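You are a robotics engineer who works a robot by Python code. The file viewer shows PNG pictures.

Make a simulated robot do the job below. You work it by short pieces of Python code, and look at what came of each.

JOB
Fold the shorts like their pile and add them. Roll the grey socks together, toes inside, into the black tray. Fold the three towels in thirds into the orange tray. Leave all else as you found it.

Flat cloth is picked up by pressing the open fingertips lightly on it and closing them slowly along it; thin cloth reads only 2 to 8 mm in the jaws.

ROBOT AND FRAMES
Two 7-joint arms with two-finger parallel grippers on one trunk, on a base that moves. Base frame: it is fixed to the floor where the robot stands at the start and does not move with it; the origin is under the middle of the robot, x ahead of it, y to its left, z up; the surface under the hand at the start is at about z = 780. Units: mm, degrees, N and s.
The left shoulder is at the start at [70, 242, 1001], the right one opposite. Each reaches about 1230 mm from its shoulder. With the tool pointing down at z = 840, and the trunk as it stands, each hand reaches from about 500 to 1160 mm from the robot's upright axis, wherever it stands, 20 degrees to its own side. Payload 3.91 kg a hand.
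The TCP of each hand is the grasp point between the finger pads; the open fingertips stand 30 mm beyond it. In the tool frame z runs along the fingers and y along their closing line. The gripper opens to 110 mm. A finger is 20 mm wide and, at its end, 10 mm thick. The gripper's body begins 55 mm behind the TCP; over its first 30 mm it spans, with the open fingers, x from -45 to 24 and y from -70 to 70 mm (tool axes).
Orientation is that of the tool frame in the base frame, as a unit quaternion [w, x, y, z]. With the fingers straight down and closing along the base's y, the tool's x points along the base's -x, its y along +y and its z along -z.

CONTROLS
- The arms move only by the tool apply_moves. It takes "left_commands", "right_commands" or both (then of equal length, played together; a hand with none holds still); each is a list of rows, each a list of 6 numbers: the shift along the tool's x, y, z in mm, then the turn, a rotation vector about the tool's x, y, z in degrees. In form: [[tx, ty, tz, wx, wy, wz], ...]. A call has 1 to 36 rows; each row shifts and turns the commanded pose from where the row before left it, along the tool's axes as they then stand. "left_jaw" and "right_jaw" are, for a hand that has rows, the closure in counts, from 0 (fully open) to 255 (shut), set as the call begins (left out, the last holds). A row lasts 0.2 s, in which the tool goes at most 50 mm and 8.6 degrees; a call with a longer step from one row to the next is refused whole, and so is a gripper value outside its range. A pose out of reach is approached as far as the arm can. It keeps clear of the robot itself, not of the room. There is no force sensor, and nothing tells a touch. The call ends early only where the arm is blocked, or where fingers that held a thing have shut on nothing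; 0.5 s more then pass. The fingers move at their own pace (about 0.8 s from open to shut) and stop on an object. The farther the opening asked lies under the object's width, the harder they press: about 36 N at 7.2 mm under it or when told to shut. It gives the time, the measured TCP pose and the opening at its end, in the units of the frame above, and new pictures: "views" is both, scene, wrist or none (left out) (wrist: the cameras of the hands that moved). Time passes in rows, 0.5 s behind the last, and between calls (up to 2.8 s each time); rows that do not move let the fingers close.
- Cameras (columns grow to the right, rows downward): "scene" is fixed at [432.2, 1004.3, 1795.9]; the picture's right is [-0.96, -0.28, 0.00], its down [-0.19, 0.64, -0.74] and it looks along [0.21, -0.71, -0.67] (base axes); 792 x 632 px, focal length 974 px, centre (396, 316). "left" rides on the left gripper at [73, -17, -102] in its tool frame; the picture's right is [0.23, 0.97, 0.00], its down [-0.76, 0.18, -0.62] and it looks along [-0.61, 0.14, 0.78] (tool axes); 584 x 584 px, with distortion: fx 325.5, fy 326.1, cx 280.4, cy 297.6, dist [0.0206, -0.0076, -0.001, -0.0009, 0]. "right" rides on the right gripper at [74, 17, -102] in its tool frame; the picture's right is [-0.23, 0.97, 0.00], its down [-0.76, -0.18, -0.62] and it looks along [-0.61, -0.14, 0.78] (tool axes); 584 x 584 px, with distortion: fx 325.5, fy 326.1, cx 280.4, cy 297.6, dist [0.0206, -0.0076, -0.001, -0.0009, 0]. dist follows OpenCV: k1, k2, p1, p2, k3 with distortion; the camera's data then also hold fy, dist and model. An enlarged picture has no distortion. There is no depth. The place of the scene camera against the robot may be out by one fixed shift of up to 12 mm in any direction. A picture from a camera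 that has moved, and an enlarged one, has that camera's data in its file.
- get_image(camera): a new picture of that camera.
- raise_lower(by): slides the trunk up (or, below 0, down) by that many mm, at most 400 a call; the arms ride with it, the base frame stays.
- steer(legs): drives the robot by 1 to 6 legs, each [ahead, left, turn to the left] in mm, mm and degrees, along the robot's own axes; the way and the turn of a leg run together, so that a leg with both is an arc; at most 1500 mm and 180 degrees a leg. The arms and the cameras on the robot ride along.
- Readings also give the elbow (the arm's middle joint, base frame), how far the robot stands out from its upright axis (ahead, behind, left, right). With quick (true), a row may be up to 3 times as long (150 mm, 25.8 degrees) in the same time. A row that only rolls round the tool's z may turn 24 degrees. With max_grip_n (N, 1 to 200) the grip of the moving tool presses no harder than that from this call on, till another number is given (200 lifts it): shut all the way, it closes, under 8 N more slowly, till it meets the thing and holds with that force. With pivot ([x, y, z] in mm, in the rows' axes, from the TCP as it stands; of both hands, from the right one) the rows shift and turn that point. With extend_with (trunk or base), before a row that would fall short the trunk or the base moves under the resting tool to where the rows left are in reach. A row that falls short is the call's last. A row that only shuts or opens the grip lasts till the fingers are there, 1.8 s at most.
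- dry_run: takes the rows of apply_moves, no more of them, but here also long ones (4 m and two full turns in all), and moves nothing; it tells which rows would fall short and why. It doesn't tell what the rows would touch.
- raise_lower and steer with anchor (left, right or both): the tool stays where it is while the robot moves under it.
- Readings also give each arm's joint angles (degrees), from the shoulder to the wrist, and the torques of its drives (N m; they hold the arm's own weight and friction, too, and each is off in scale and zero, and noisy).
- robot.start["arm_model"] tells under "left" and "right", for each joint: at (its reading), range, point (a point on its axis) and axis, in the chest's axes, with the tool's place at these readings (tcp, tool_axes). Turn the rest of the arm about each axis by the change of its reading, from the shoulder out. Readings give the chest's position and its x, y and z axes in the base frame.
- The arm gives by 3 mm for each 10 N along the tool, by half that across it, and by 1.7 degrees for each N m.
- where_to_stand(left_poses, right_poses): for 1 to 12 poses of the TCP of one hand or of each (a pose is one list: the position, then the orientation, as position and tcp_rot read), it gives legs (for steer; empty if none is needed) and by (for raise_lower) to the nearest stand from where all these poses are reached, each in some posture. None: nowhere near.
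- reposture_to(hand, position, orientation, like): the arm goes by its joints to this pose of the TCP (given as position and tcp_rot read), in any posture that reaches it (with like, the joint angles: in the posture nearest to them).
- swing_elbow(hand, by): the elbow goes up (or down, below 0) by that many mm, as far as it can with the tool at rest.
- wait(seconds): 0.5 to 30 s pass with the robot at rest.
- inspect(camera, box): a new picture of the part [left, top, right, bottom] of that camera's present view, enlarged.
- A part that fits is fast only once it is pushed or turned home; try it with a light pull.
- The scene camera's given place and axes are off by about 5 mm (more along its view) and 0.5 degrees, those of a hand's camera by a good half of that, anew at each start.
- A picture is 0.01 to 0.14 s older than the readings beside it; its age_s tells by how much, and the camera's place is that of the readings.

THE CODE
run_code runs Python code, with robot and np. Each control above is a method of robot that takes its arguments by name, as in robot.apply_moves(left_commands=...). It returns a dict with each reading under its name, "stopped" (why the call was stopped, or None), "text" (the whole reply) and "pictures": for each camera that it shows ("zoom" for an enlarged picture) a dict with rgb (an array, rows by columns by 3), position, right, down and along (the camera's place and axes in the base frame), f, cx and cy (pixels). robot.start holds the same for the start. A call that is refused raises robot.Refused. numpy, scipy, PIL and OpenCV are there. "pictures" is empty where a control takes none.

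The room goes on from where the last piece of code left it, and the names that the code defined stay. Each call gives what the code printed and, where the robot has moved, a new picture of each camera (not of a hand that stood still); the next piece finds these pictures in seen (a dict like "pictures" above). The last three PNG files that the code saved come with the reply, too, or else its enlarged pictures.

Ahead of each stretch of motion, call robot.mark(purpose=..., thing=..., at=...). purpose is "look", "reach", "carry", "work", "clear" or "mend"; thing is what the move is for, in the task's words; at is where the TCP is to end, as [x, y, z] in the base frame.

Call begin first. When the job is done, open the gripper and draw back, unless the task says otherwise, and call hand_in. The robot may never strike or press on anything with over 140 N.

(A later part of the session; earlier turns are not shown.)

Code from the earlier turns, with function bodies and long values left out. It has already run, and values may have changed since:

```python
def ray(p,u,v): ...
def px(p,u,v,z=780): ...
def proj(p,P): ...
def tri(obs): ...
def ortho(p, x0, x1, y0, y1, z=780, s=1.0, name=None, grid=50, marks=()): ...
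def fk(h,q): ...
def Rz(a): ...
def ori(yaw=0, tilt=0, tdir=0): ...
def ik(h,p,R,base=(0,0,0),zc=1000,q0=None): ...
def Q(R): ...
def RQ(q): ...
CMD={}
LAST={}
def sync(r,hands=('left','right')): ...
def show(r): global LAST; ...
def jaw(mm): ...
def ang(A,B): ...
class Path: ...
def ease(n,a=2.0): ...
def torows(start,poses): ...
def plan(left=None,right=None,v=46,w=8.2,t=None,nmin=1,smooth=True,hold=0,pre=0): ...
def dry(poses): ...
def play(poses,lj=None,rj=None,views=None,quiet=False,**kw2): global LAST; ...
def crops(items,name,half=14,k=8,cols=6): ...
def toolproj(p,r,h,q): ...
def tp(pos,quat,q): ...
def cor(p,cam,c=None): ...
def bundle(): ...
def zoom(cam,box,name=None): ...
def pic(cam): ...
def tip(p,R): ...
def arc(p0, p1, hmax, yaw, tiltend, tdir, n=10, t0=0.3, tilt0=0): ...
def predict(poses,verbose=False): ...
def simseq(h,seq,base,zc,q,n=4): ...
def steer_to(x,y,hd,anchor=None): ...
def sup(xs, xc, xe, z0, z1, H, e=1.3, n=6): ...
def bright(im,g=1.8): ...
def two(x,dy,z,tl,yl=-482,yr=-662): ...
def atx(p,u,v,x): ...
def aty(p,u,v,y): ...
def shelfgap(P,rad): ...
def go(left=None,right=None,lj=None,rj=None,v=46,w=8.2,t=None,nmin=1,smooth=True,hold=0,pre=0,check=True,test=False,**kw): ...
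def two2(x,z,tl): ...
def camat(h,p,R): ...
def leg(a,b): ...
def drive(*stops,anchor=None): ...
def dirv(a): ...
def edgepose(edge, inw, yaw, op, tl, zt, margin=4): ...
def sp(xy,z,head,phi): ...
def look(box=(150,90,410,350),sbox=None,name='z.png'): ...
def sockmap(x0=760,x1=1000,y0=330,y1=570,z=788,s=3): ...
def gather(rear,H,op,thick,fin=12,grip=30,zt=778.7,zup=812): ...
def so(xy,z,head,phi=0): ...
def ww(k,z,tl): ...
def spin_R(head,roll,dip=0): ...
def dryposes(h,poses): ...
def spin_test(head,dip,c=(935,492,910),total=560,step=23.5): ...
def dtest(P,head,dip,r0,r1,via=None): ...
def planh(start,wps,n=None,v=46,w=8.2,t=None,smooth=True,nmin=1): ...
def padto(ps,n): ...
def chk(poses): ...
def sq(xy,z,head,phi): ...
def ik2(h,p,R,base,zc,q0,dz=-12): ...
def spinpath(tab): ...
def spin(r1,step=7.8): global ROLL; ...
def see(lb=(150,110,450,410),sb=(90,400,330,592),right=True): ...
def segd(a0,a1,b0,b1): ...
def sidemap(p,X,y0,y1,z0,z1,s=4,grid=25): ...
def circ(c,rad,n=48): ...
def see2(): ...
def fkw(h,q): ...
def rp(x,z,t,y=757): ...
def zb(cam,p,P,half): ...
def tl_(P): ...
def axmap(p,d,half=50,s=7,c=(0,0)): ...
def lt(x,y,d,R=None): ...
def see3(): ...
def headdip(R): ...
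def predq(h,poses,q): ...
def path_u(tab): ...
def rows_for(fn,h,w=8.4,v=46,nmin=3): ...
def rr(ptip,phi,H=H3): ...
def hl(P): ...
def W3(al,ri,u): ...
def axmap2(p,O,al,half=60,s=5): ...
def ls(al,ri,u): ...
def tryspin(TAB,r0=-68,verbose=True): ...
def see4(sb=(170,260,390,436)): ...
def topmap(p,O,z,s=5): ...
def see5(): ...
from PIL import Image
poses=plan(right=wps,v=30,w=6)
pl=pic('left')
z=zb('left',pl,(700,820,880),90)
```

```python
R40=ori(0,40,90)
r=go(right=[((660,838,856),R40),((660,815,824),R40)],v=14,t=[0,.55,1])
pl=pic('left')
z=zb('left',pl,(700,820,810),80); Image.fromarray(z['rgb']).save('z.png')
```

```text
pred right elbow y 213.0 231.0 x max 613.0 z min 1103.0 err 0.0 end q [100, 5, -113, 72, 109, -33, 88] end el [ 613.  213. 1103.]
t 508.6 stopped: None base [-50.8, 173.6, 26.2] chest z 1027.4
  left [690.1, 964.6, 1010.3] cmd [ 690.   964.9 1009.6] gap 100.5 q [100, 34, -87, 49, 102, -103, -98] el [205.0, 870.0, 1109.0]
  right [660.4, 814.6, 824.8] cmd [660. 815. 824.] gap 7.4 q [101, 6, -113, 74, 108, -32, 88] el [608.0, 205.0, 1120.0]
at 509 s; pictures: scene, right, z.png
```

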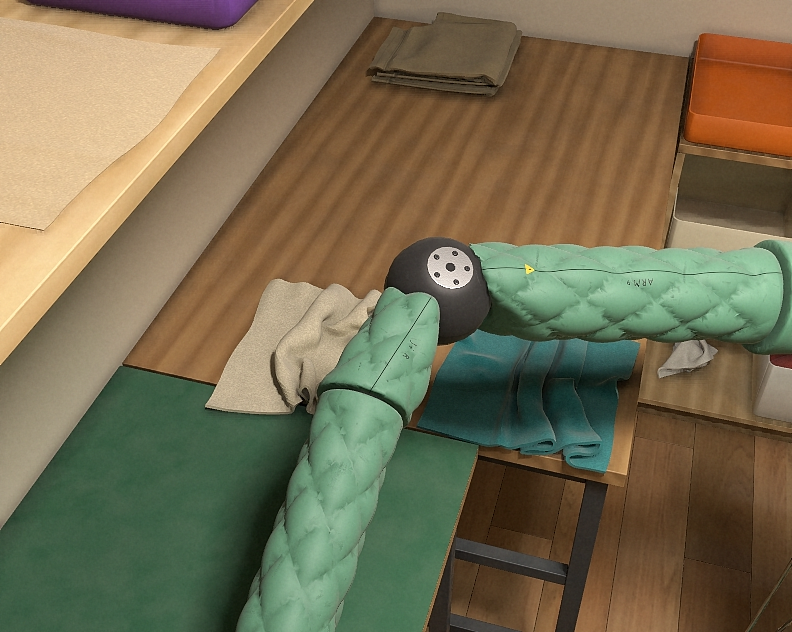

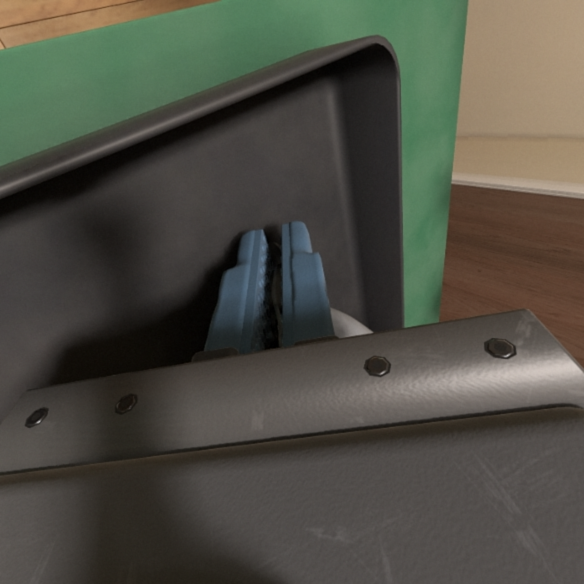

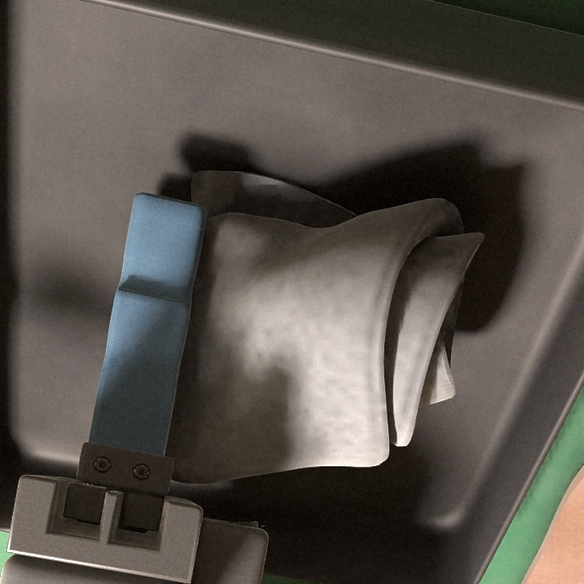

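```python
robot.mark(purpose='clear',thing='grey socks',at=[636,815,826])
r=go(right=[((637,815,825),R40)],rj=28,pre=3,v=10,check=False)
pl=pic('left')
z=zb('left',pl,(700,820,810),80); Image.fromarray(z['rgb']).save('z.png')
```

```text
t 510.5 stopped: None base [-50.8, 173.6, 26.2] chest z 1027.9
  left [690.1, 964.8, 1010.1] cmd [ 690.   964.9 1009.6] gap 100.5 q [100, 34, -87, 49, 102, -103, -98] el [205.0, 869.0, 1109.0]
  right [636.9, 814.4, 825.6] cmd [637. 815. 825.] gap 28.3 q [103, 5, -115, 76, 107, -30, 92] el [603.0, 208.0, 1136.0]
at 511 s; pictures: scene, right, z.png
```

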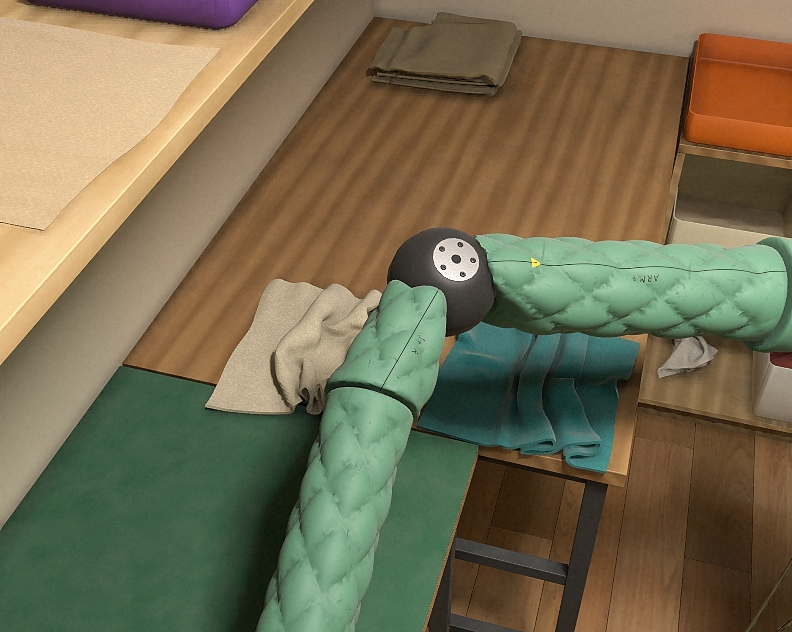

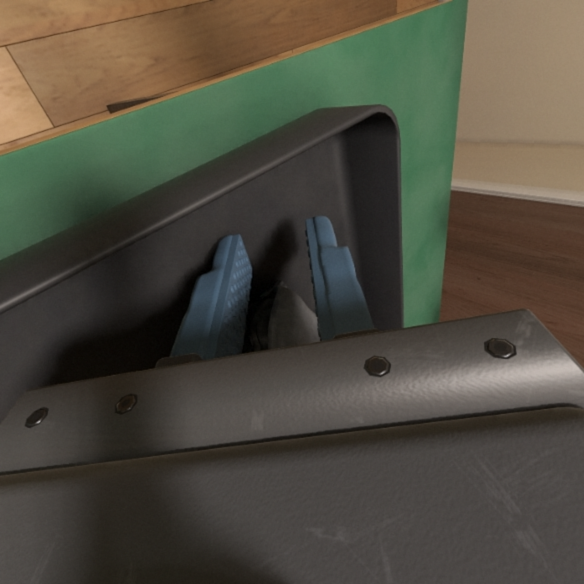

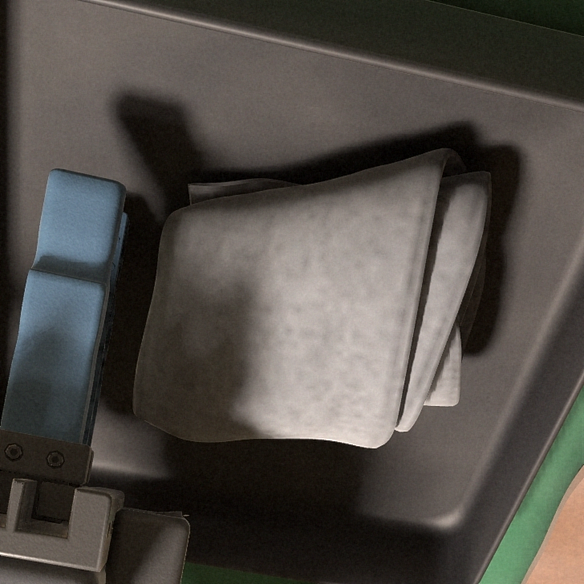

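```python
pl=pic('left')
z1=zoom('left',[315,160,583,428],'z1.png')
z2=zoom('scene',[652,10,792,170],'z2.png')
ps=pic('scene')
Image.fromarray(ortho(z1,800,1130,580,920,z=785,s=2.4,grid=50)).save('o.png')
```

```text
at 511 s; pictures: z1.png, z2.png, o.png
```

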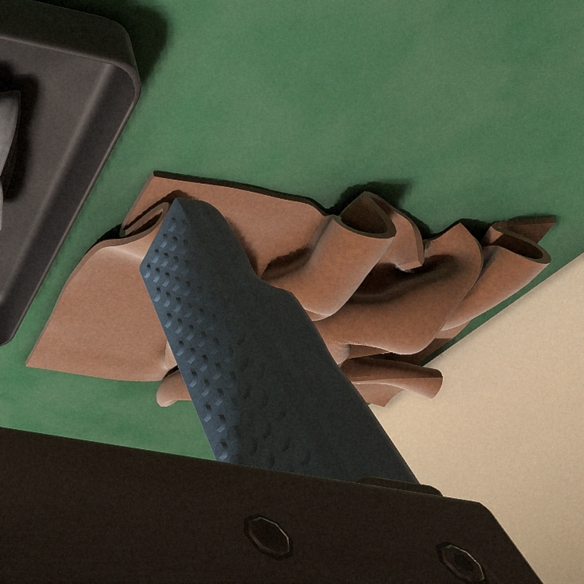

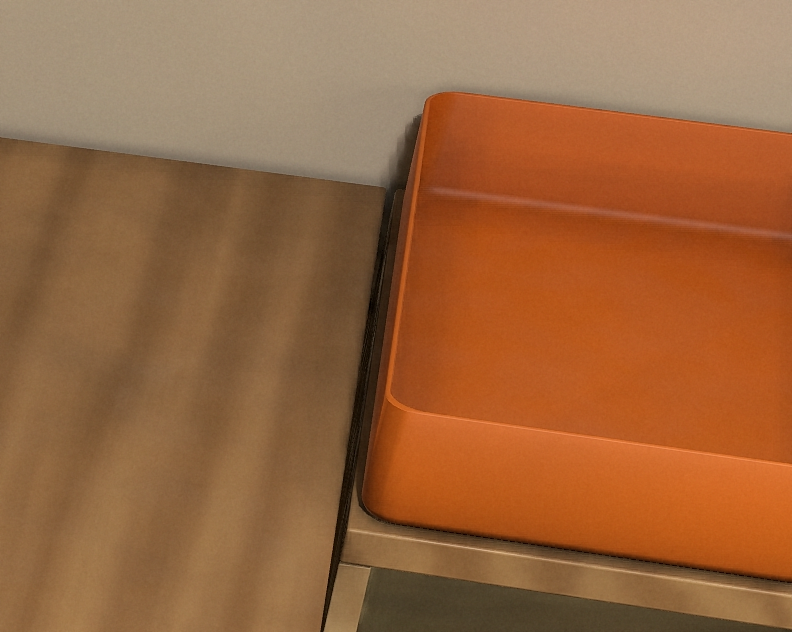

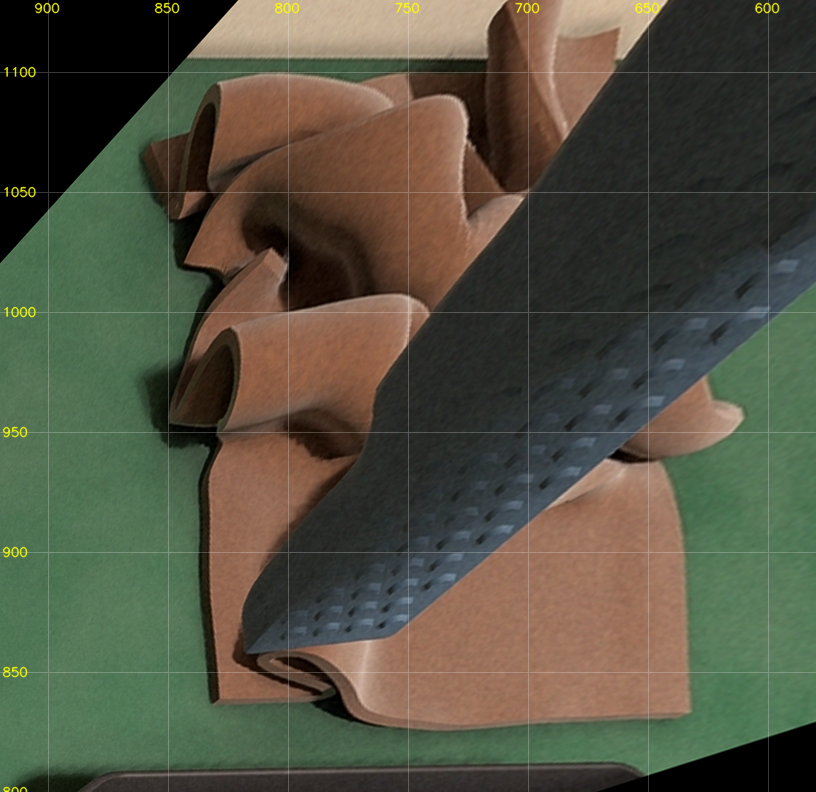

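```python
def rebase(p,R,bn,bo=None):
    # pose to be held now (base bo) so that after riding to base bn it is (p,R)
    bo=bo or LAST['robot x, y, heading']; M=Rz(bo[2]-bn[2])
    return (M@(np.array(p,float)-[bn[0],bn[1],0])+[bo[0],bo[1],0], M@R)
def handgap(poses):
    out=[]
    n=len(next(iter(poses.values())))
    for i in range(n):
        pl_,Rl=poses['left'][i] if 'left' in poses else CMD['left']; pr_,Rr=poses['right'][i] if 'right' in poses else CMD['right']
        def pts(p,R):
            L=[(0,0,25),(0,60,-65),(0,-60,-65),(-40,60,-65),(-40,-60,-65),(20,60,-65),(20,-60,-65),(90,0,-102),(0,0,-120),(0,0,-190)]
            rad=[15,12,12,12,12,12,12,25,45,50]
            return p+np.array(L)@R.T,np.array(rad)
        a,ra=pts(pl_,Rl); b,rb=pts(pr_,Rr)
        out.append((np.linalg.norm(a[:,None]-b[None],axis=2)-ra[:,None]-rb[None]).min())
    return np.round(out)
BN=(60,260,20)
hr=rebase((850,640,930),ori(90),BN); hl=rebase((850,835,930),ori(-90),BN)
print(hr[0],hl[0])
pr_=planh(CMD['right'],[((637,795,900),R40),((670,715,945),ori(40,15,90)),hr],v=36,w=8)
pl_=planh(CMD['left'],[hl],n=len(pr_)-5); pl_=[CMD['left']]*5+pl_
poses=dict(left=pl_,right=pr_)
o=chk(poses); print(handgap(poses))
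print(np.array([p for p,R in pr_]).round())
```

```text
[693.53950637 636.69685732 930.        ] [672.47963201 830.55629529 930.        ]
left 20 rows max 12.1 1.0
right 20 rows max 34.4 6.6
 pred left elbow y 865.0 895.0 x max 219.0 z min 1076.0 err 0.0 end q [97, 38, -91, 76, 95, -95, -72] end el [ 178.  895. 1076.]
 pred right elbow y 145.0 212.0 x max 621.0 z min 1127.0 err 0.0 end q [108, 12, -108, 76, 111, -82, -11] end el [ 621.  145. 1177.]
every row is in reach
[129. 126. 134. 137. 142. 140. 132. 123. 115. 108. 102.  98.  95.  93.
  91.  90.  90.  90.  91.  91.]
[[637. 813. 836.]
 [637. 805. 870.]
 [637. 795. 900.]
 [638. 785. 911.]
 [642. 773. 921.]
 [647. 762. 929.]
 [653. 750. 936.]
 [659. 738. 941.]
 [665. 727. 944.]
 [669. 717. 945.]
 [673. 707. 945.]
 [676. 697. 945.]
 [679. 688. 945.]
 [682. 679. 944.]
 [685. 670. 943.]
 [687. 661. 941.]
 [690. 653. 938.]
 [692. 644. 935.]
 [693. 639. 931.]
 [694. 637. 930.]]
at 511 s; pictures: scene
```

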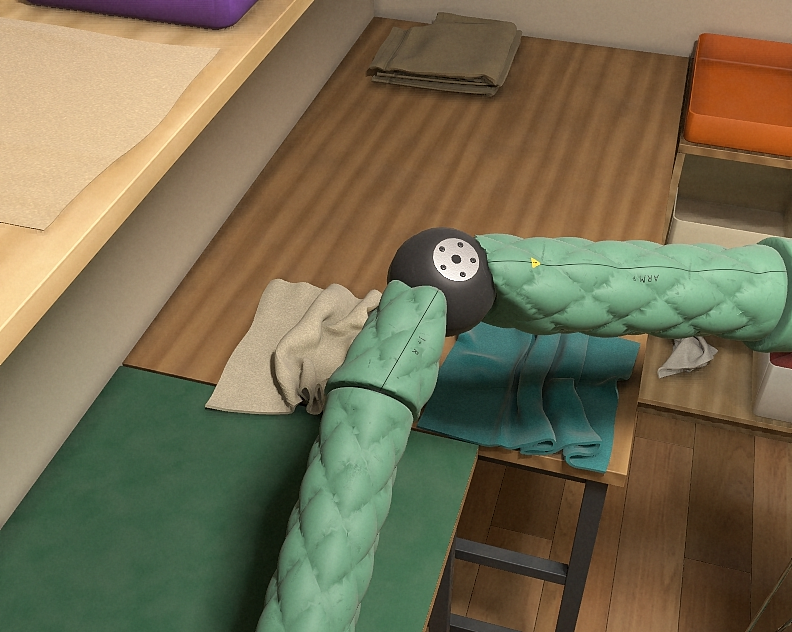

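```python
robot.mark(purpose='reach',thing='terracotta towel',at=[850,640,930])
r=play(poses)
pl=pic('left'); pr=pic('right')
z=zb('left',pl,(705,815,800),100); Image.fromarray(z['rgb']).save('z.png')
z2=zb('right',pr,(705,815,800),70); Image.fromarray(z2['rgb']).save('z2.png')
```

```text
t 515.9 stopped: None base [-50.8, 173.6, 26.2] chest z 1027.2
  left [672.3, 829.8, 930.2] cmd [672.5 830.6 930. ] gap 100.5 q [97, 39, -90, 77, 94, -95, -71] el [169.0, 895.0, 1084.0]
  right [693.8, 635.4, 930.7] cmd [693.5 636.7 930. ] gap 28.3 q [109, 13, -107, 78, 110, -81, -10] el [617.0, 133.0, 1188.0]
at 516 s; pictures: scene, right, left, z.png, z2.png
```

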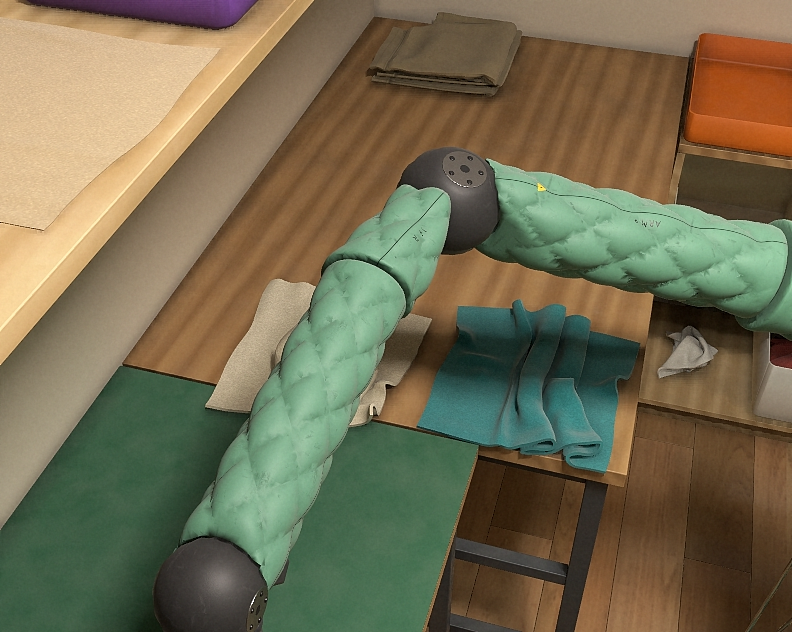

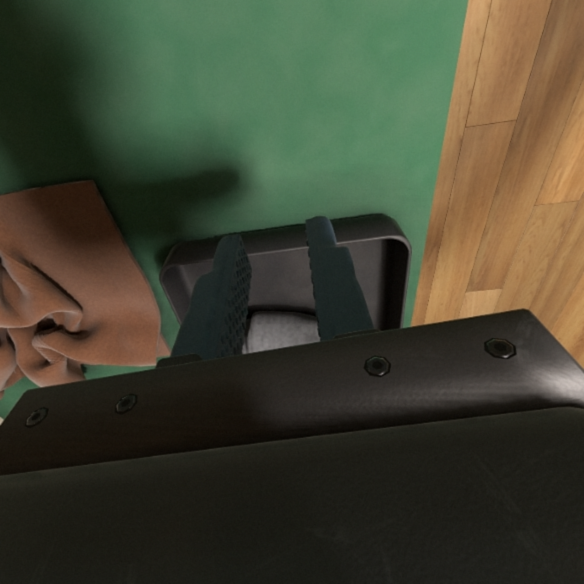

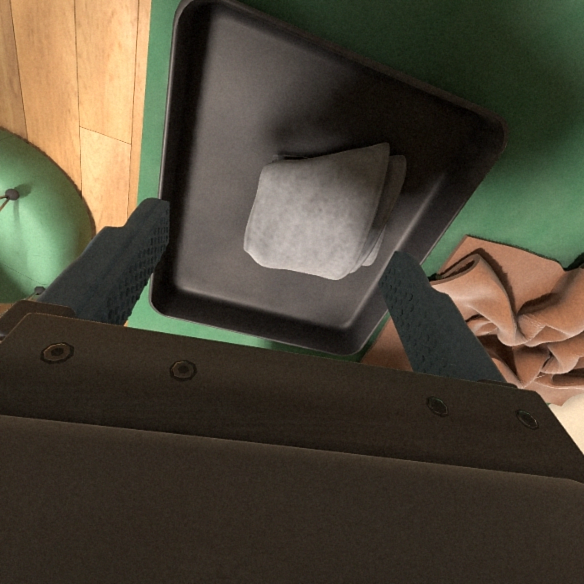

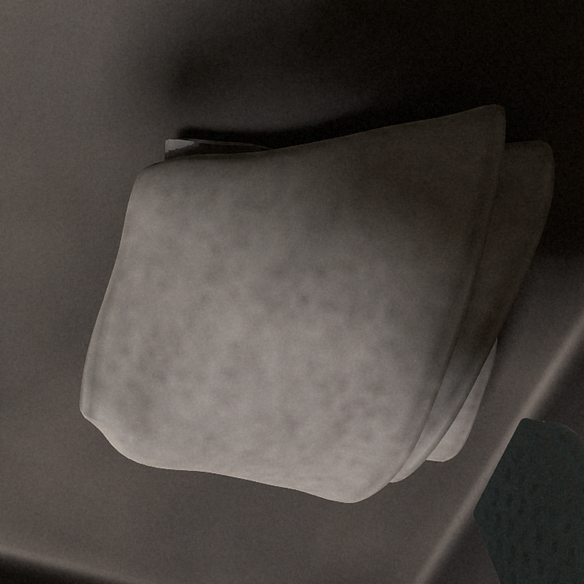

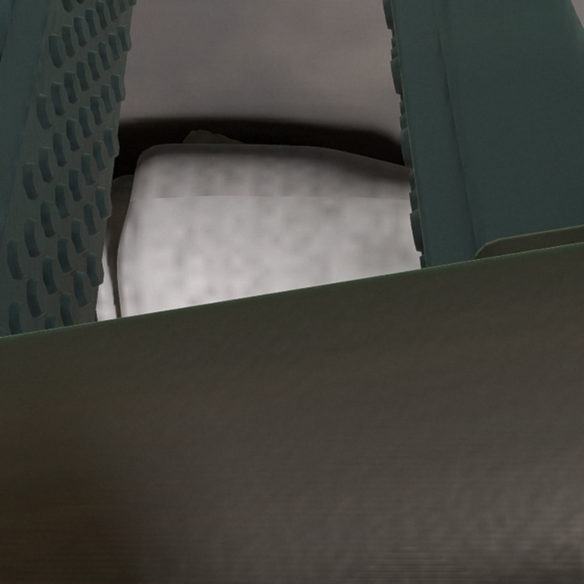

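```python
tA_l=zoom('left',[400,200,583,383]); tA_r=zoom('right',[0,160,230,390])
Image.fromarray(tA_l['rgb']).save('z.png')
r=steer_to(*BN)
pl=pic('left'); pr=pic('right')
Image.fromarray(pl['rgb']).save('l.png'); Image.fromarray(pr['rgb']).save('r.png')
```

```text
t 518.4 stopped: None base [64.7, 260.1, 19.7] chest z 1027.2
  left [850.0, 834.2, 931.6] cmd [850.  834.2 931.6] gap 100.5 q [97, 39, -90, 77, 94, -95, -72] el [356.0, 954.0, 1084.0]
  right [849.8, 637.7, 931.8] cmd [849.8 637.7 931.8] gap 28.3 q [109, 13, -107, 78, 110, -81, -10] el [720.0, 147.0, 1188.0]
[1000.0, 270.0, 640.0, 420.0]
at 518 s; pictures: scene, right, left, z.png, l.png, r.png
```

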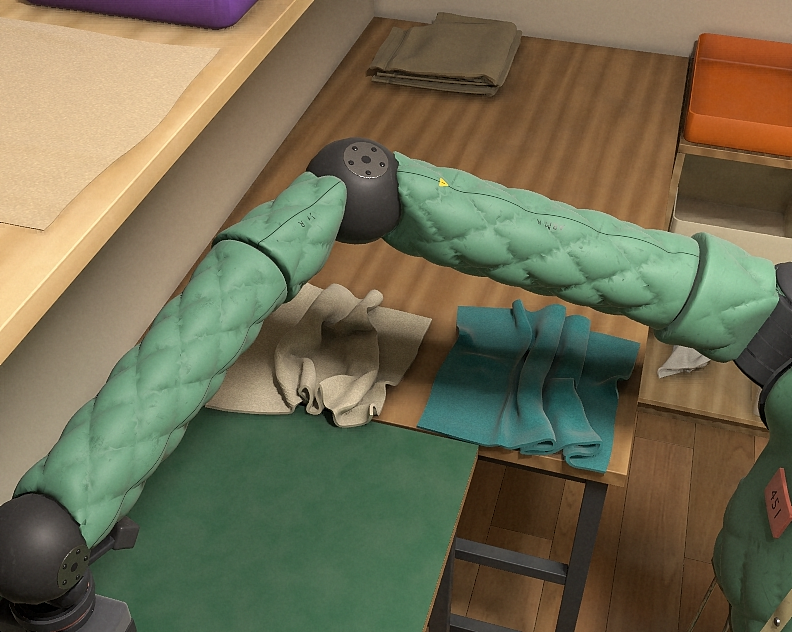

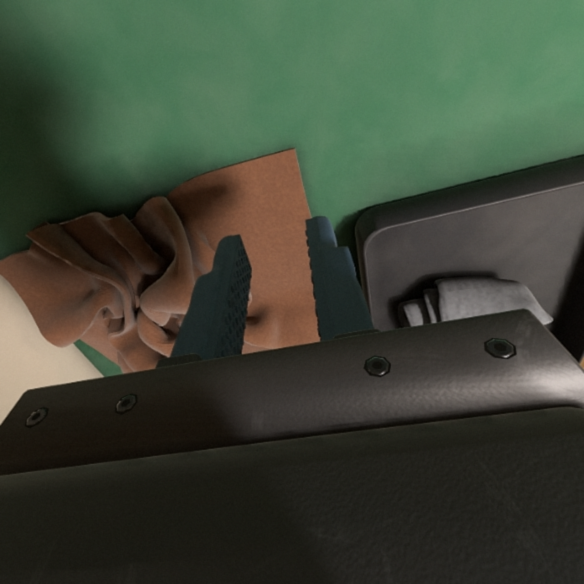

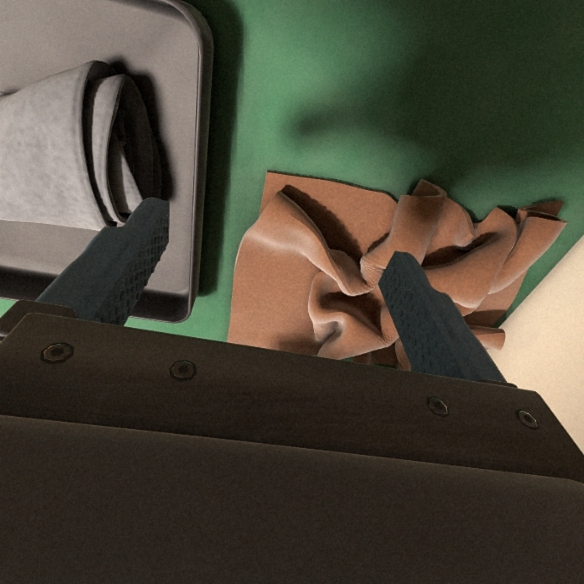

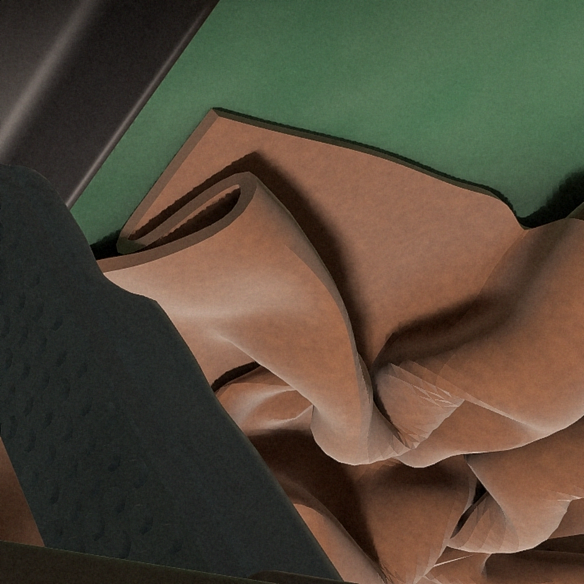

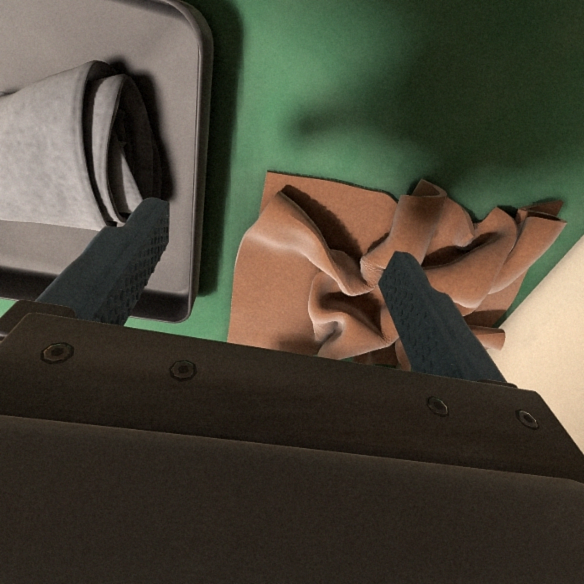

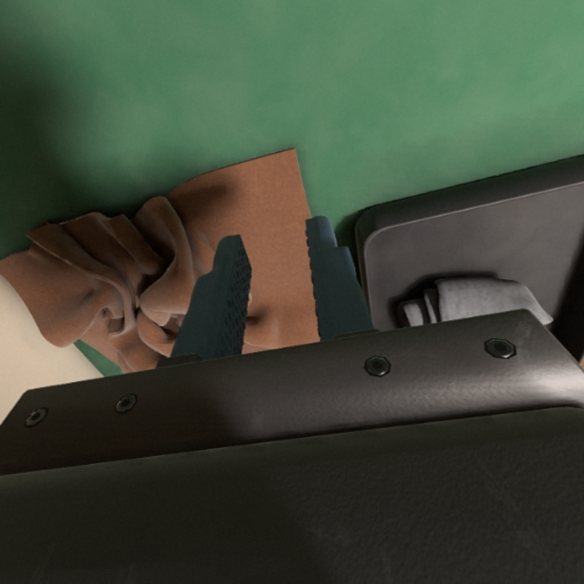

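```python
zl=zoom('left',[220,140,400,320],'z.png'); zr=zoom('right',[180,110,340,270],'z2.png')
Image.fromarray(np.hstack([ortho(pl,800,1000,700,880,z=784,s=2.5,grid=25),ortho(pr,800,1000,590,770,z=784,s=2.5,grid=25)])).save('o.png')
print(px(pl,267,172,783.5),px(pr,295,149,783.5))
print(tri([(tA_l,217,110),(pl,267,172)]),tri([(tA_l,248,173),(pl,282,191)]))
```

```text
[840.67970827 826.90251249 783.5       ] [836.21365594 630.48531624 783.5       ]
(array([840.73231257, 826.85086491, 780.88754847]), [0.8, 0.8]) (array([854.34642647, 817.5110211 , 789.36509142]), [0.1, 0.1])
at 518 s; pictures: z.png, z2.png, o.png
```

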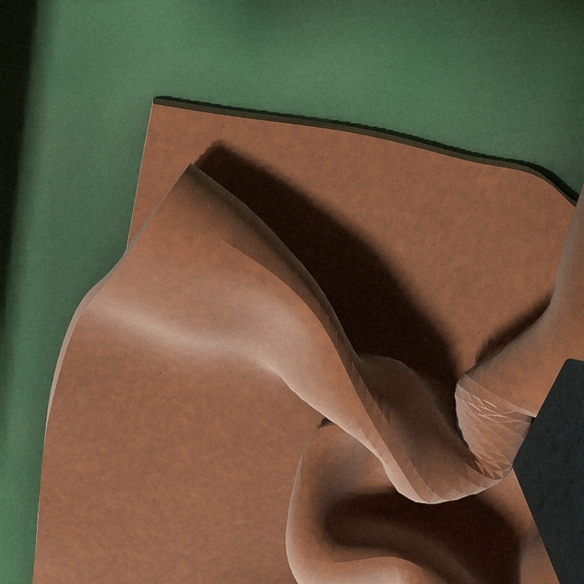

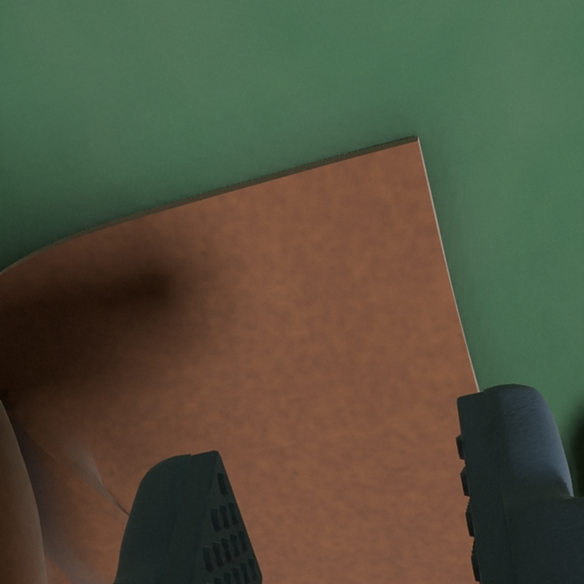

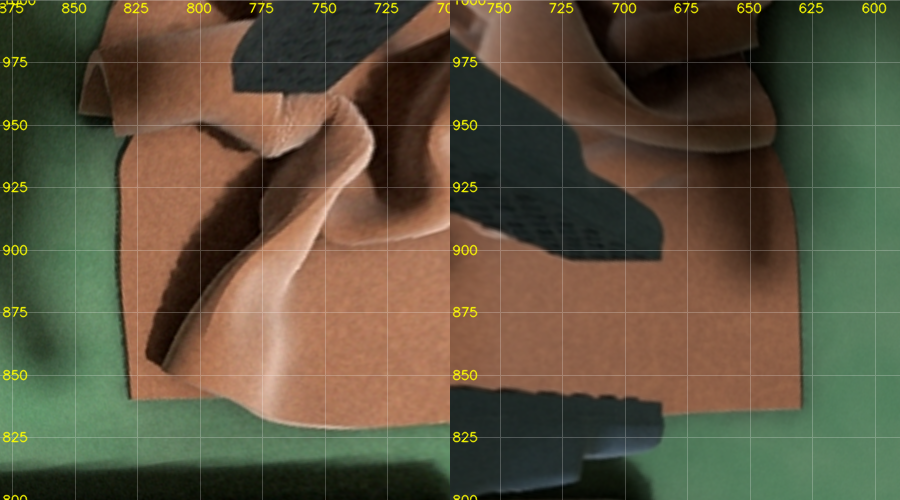

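```python
def yawfor(h,H):
    want=(90 if h=='right' else -90)+YAWOFF
    return min([H+90+180*k for k in range(-4,4)],key=lambda a:abs(a-want))
YAWOFF=0
def tp(h,xy,z,H,tl): return tip((xy[0],xy[1],z),ori(yawfor(h,H),tl,H))
def pinchposes(h,E,H,op=34,thick=2.5,fin=6,out=4,zt=778.5,zup=815):
    s=dirv(H)[:2]; tl=np.degrees(np.arcsin(thick/(op+10.)))
    c=np.array(E,float)+s*(op/2-out); zc=zt+thick/2
    c2=c+s*(op-fin)/2*.85; tl2=min(14,np.degrees(np.arcsin(thick/(fin+10.))))
    return tp(h,c,zup,H,tl),tp(h,c,zc,H,tl),tp(h,c2,zc+.3,H,tl2)
a,b,c=pinchposes('right',(835.5,645),0)
robot.mark(purpose='reach',thing='terracotta towel',at=list(map(float,b[0])))
r=go(right=[a,b],rj=34,v=30,t=[0,.6,1])
print('press',r['right_position'][2]-CMD['right'][0][2])
zr=zoom('right',[200,150,360,310],'z2.png')
```

```text
pred right elbow y 155.0 170.0 x max 739.0 z min 1125.0 err 0.0 end q [103, 11, -112, 79, 104, -74, -6] end el [ 739.  170. 1125.]
t 520.1 stopped: None base [64.5, 260.0, 19.7] chest z 1027.4
  left [850.0, 834.5, 931.1] cmd [850.  834.2 931.6] gap 100.5 q [97, 39, -90, 77, 94, -95, -72] el [357.0, 953.0, 1084.0]
  right [847.0, 645.3, 812.0] cmd [846.8 645.  809.7] gap 34.5 q [103, 12, -112, 80, 102, -73, -6] el [730.0, 163.0, 1136.0]
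press 2.2984637323327206
at 520 s; pictures: scene, right, z2.png
```

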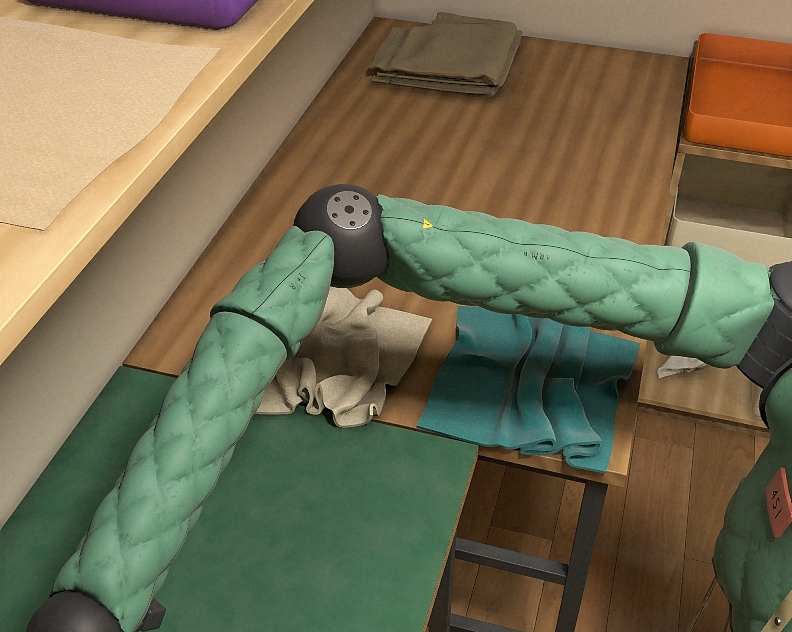

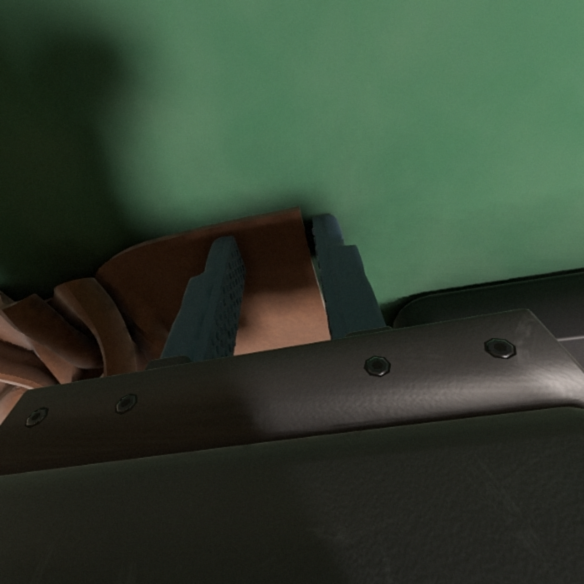

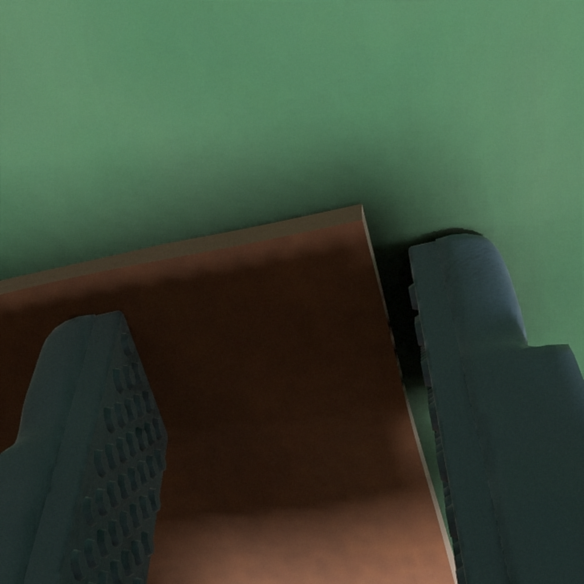

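```python
r=go(right=[c],rj=0,nmin=2,hold=3,check=False,max_grip_n=30)
zr=zoom('right',[200,150,360,310],'z2.png')
```

```text
t 521.5 stopped: None base [64.5, 260.0, 19.7] chest z 1027.2
  left [850.1, 834.5, 931.1] cmd [850.  834.2 931.6] gap 100.5 q [97, 39, -90, 77, 94, -95, -72] el [357.0, 953.0, 1084.0]
  right [855.9, 645.6, 812.0] cmd [855.7 645.  809.7] gap 4.4 q [105, 11, -114, 81, 98, -71, -3] el [727.0, 167.0, 1149.0]
at 521 s; pictures: scene, right, z2.png
```

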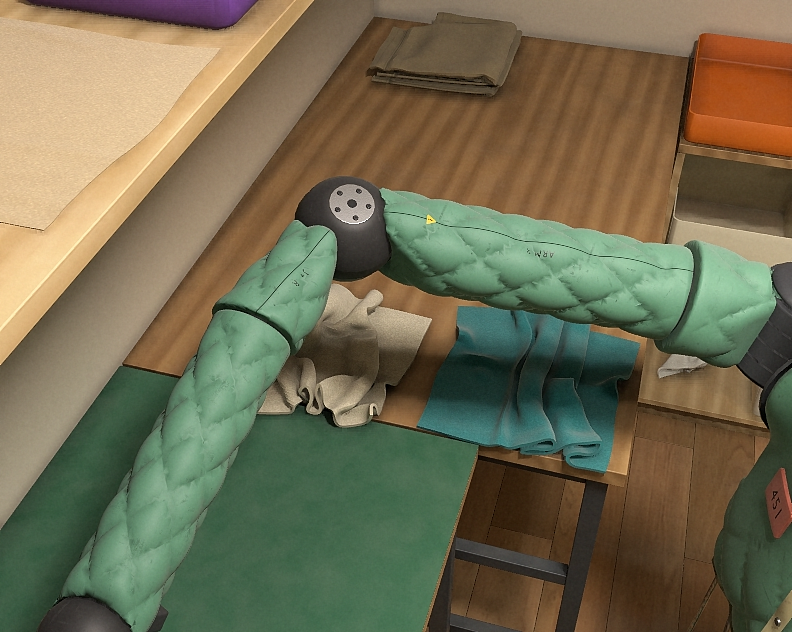

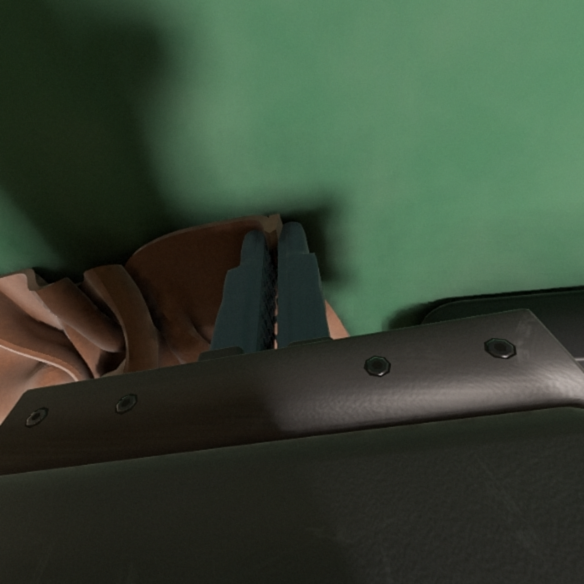

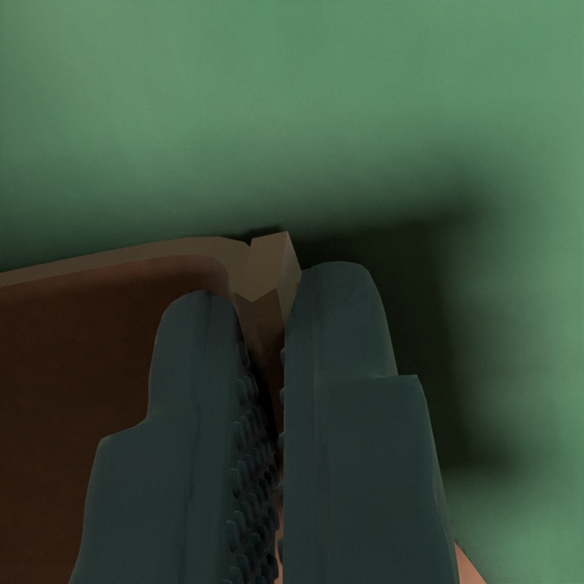

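```python
robot.mark(purpose='work',thing='terracotta towel',at=[850,575,850])
r=go(right=[tp('right',(858,630),800,0,8),tp('right',(856,578),825,0,3)],left=[tp('left',(852,818),860,0,3)],lj=34,v=14)
pl=pic('left')
Image.fromarray(ortho(pl,800,1000,680,880,z=783.5,s=3,grid=25)).save('o.png')
```

```text
pred left elbow y 956.0 961.0 x max 366.0 z min 1054.0 err 0.0 end q [94, 40, -91, 80, 92, -90, -69] end el [ 362.  961. 1054.]
 pred right elbow y 101.0 171.0 x max 742.0 z min 1138.0 err 0.0 end q [106, 18, -112, 86, 105, -75, -7] end el [ 742.  101. 1157.]
t 524.6 stopped: None base [64.5, 260.0, 19.7] chest z 1027.6
  left [850.4, 818.3, 888.9] cmd [850.4 818.  890. ] gap 33.6 q [94, 40, -90, 81, 91, -90, -69] el [352.0, 959.0, 1062.0]
  right [855.3, 578.2, 853.2] cmd [854.4 578.  855. ] gap 3.9 q [106, 19, -111, 86, 104, -75, -7] el [733.0, 95.0, 1164.0]
at 525 s; pictures: scene, right, left, o.png
```

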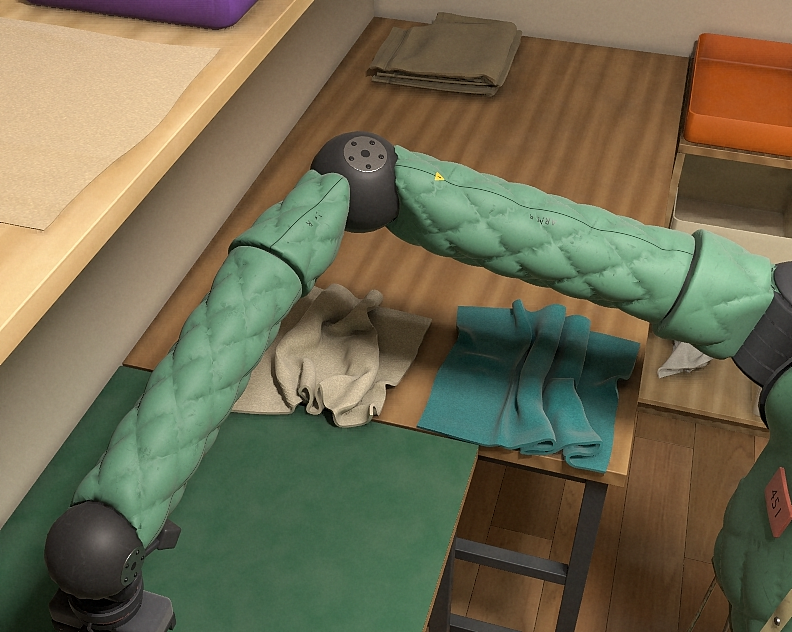

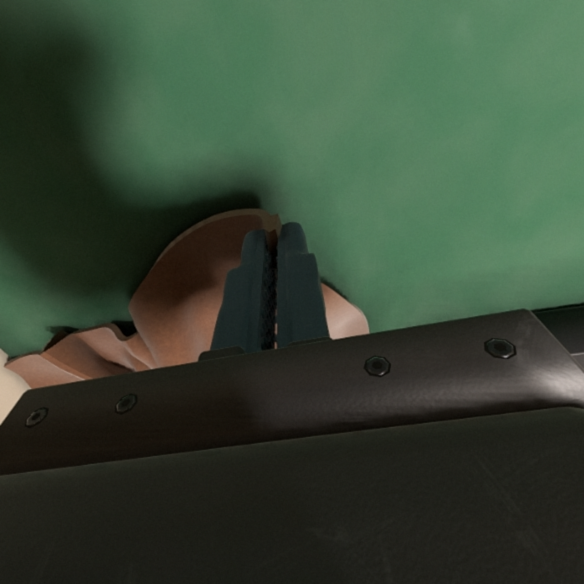

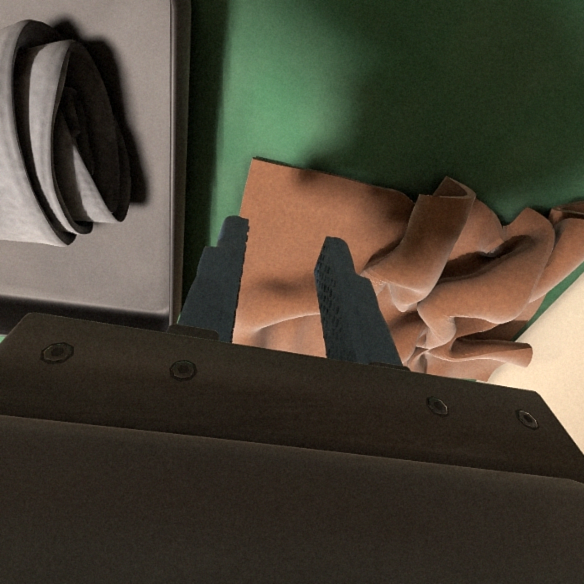

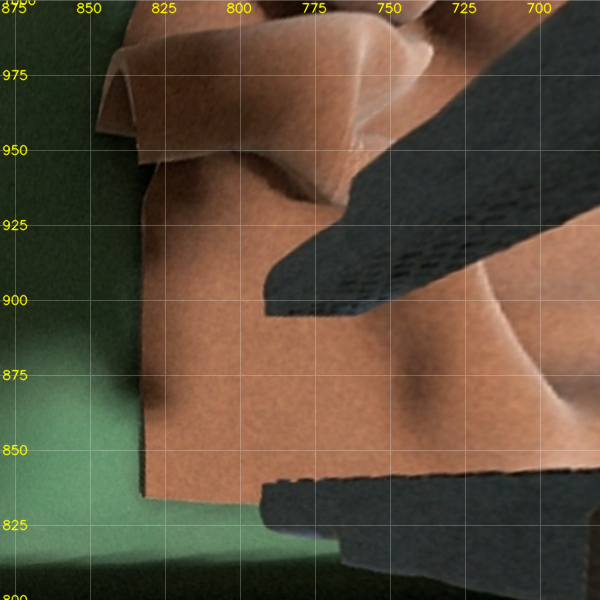

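```python
a,b,c=pinchposes('left',(833.5,817),-3)
robot.mark(purpose='reach',thing='terracotta towel',at=list(map(float,b[0])))
r=go(left=[a,b],v=24,t=[0,.5,1],quiet=True)
print('press',r['left_position'][2]-CMD['left'][0][2])
z0=zoom('left',[190,150,350,310],'z.png')
r=go(left=[c],lj=0,nmin=2,hold=3,check=False,max_grip_n=30)
z1=zoom('left',[190,150,350,310],'z2.png')
```

```text
pred left elbow y 962.0 966.0 x max 361.0 z min 1016.0 err 0.0 end q [89, 41, -92, 82, 89, -85, -71] end el [ 357.  966. 1016.]
press 1.998463732332766
t 527.6 stopped: None base [64.6, 260.0, 19.7] chest z 1027.2
  left [853.6, 817.0, 811.5] cmd [853.7 815.9 809.7] gap 3.9 q [89, 41, -91, 84, 86, -80, -70] el [339.0, 969.0, 1022.0]
  right [855.3, 578.2, 853.7] cmd [854.4 578.  855. ] gap 3.9 q [107, 19, -112, 86, 104, -75, -7] el [732.0, 96.0, 1167.0]
at 528 s; pictures: scene, left, z.png, z2.png
```

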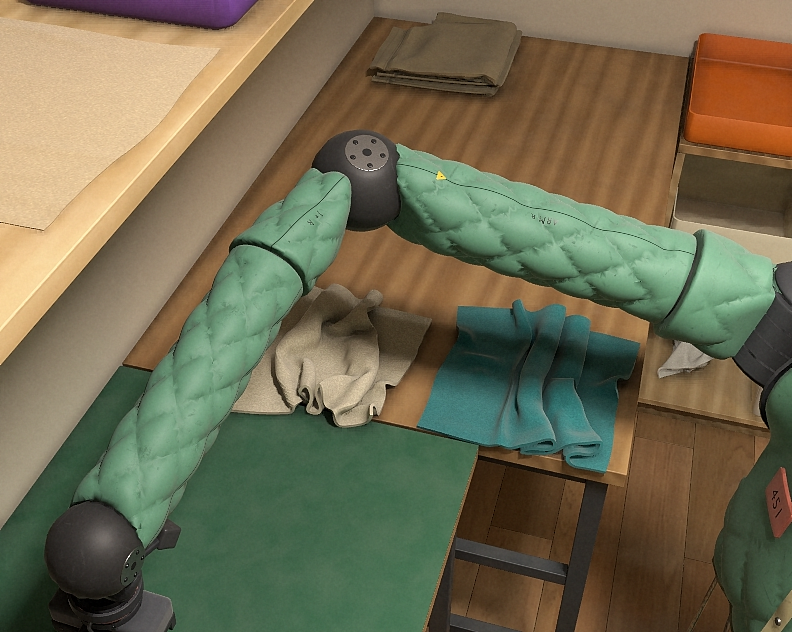

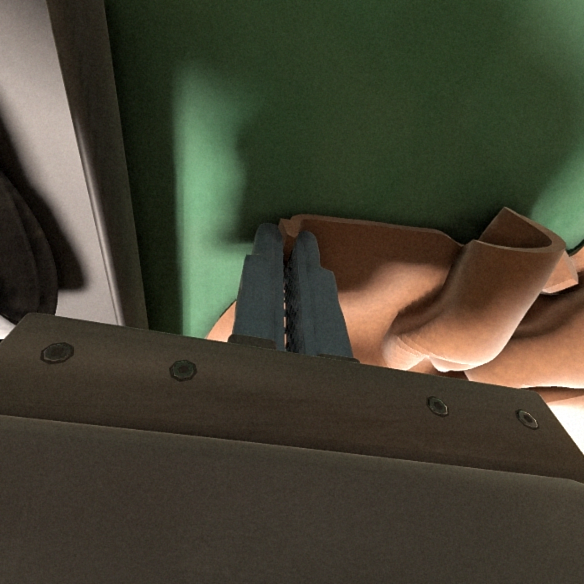

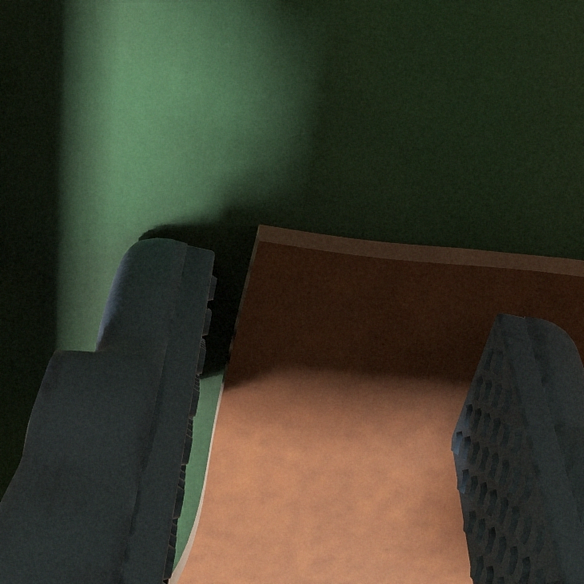

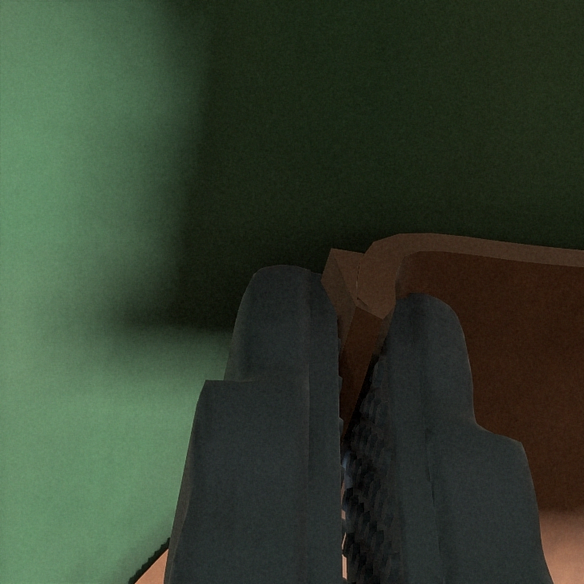

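```python
def both(cx,cy,z,hd,tilt,sep):
    n=dirv(hd+90)
    c=np.array([cx,cy,z],float)
    return tip(c+n*sep/2,ori(hd-90,tilt,hd)),tip(c-n*sep/2,ori(hd+90,tilt,hd))
def two(L):
    W=[both(*a) for a in L]; return dict(left=[w[0] for w in W],right=[w[1] for w in W])
def seps(poses):
    return np.array([np.linalg.norm((a[0]+30*a[1][:,2])-(b[0]+30*b[1][:,2])) for a,b in zip(poses['left'],poses['right'])]).round()
def clearance(poses,o):
    g=[]
    for h in poses:
        g.append(min(shelfgap(np.array([p-190*R[:,2] for p,R in poses[h]]),50),shelfgap(np.array([p-70*R[:,2]+s*70*R[:,1] for p,R in poses[h] for s in(-1,1)]),15),shelfgap(np.array([p+30*R[:,2] for p,R in poses[h]]),15),shelfgap(o[h][:,:3],65)))
    return np.round(g)
W=two([(856,685,850,0,10,243),(850,590,980,5,20,243),(740,490,1130,14,38,243),(655,470,1240,19.7,50,243)])
poses=plan(**W,v=34,t=[0,.17,.45,.75,1])
o=chk(poses); print(seps(poses),clearance(poses,o))
```

```text
left 27 rows max 33.6 2.7
right 27 rows max 30.1 2.7
 pred left elbow y 965.0 974.0 x max 348.0 z min 1013.0 err 0.0 end q [121, 45, -76, 126, 80, -98, -11] end el [ 260.  966. 1238.]
 pred right elbow y -200.0 101.0 x max 742.0 z min 1158.0 err 0.0 end q [145, 45, -103, 126, 88, -80, -10] end el [ 566. -200. 1345.]
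every row is in reach
[241. 240. 240. 241. 243. 244. 245. 245. 244. 244. 243. 243. 243. 243.
 243. 243. 243. 243. 243. 243. 242. 242. 242. 242. 242. 243. 243.] [95. 76.]
at 528 s; pictures: scene
```

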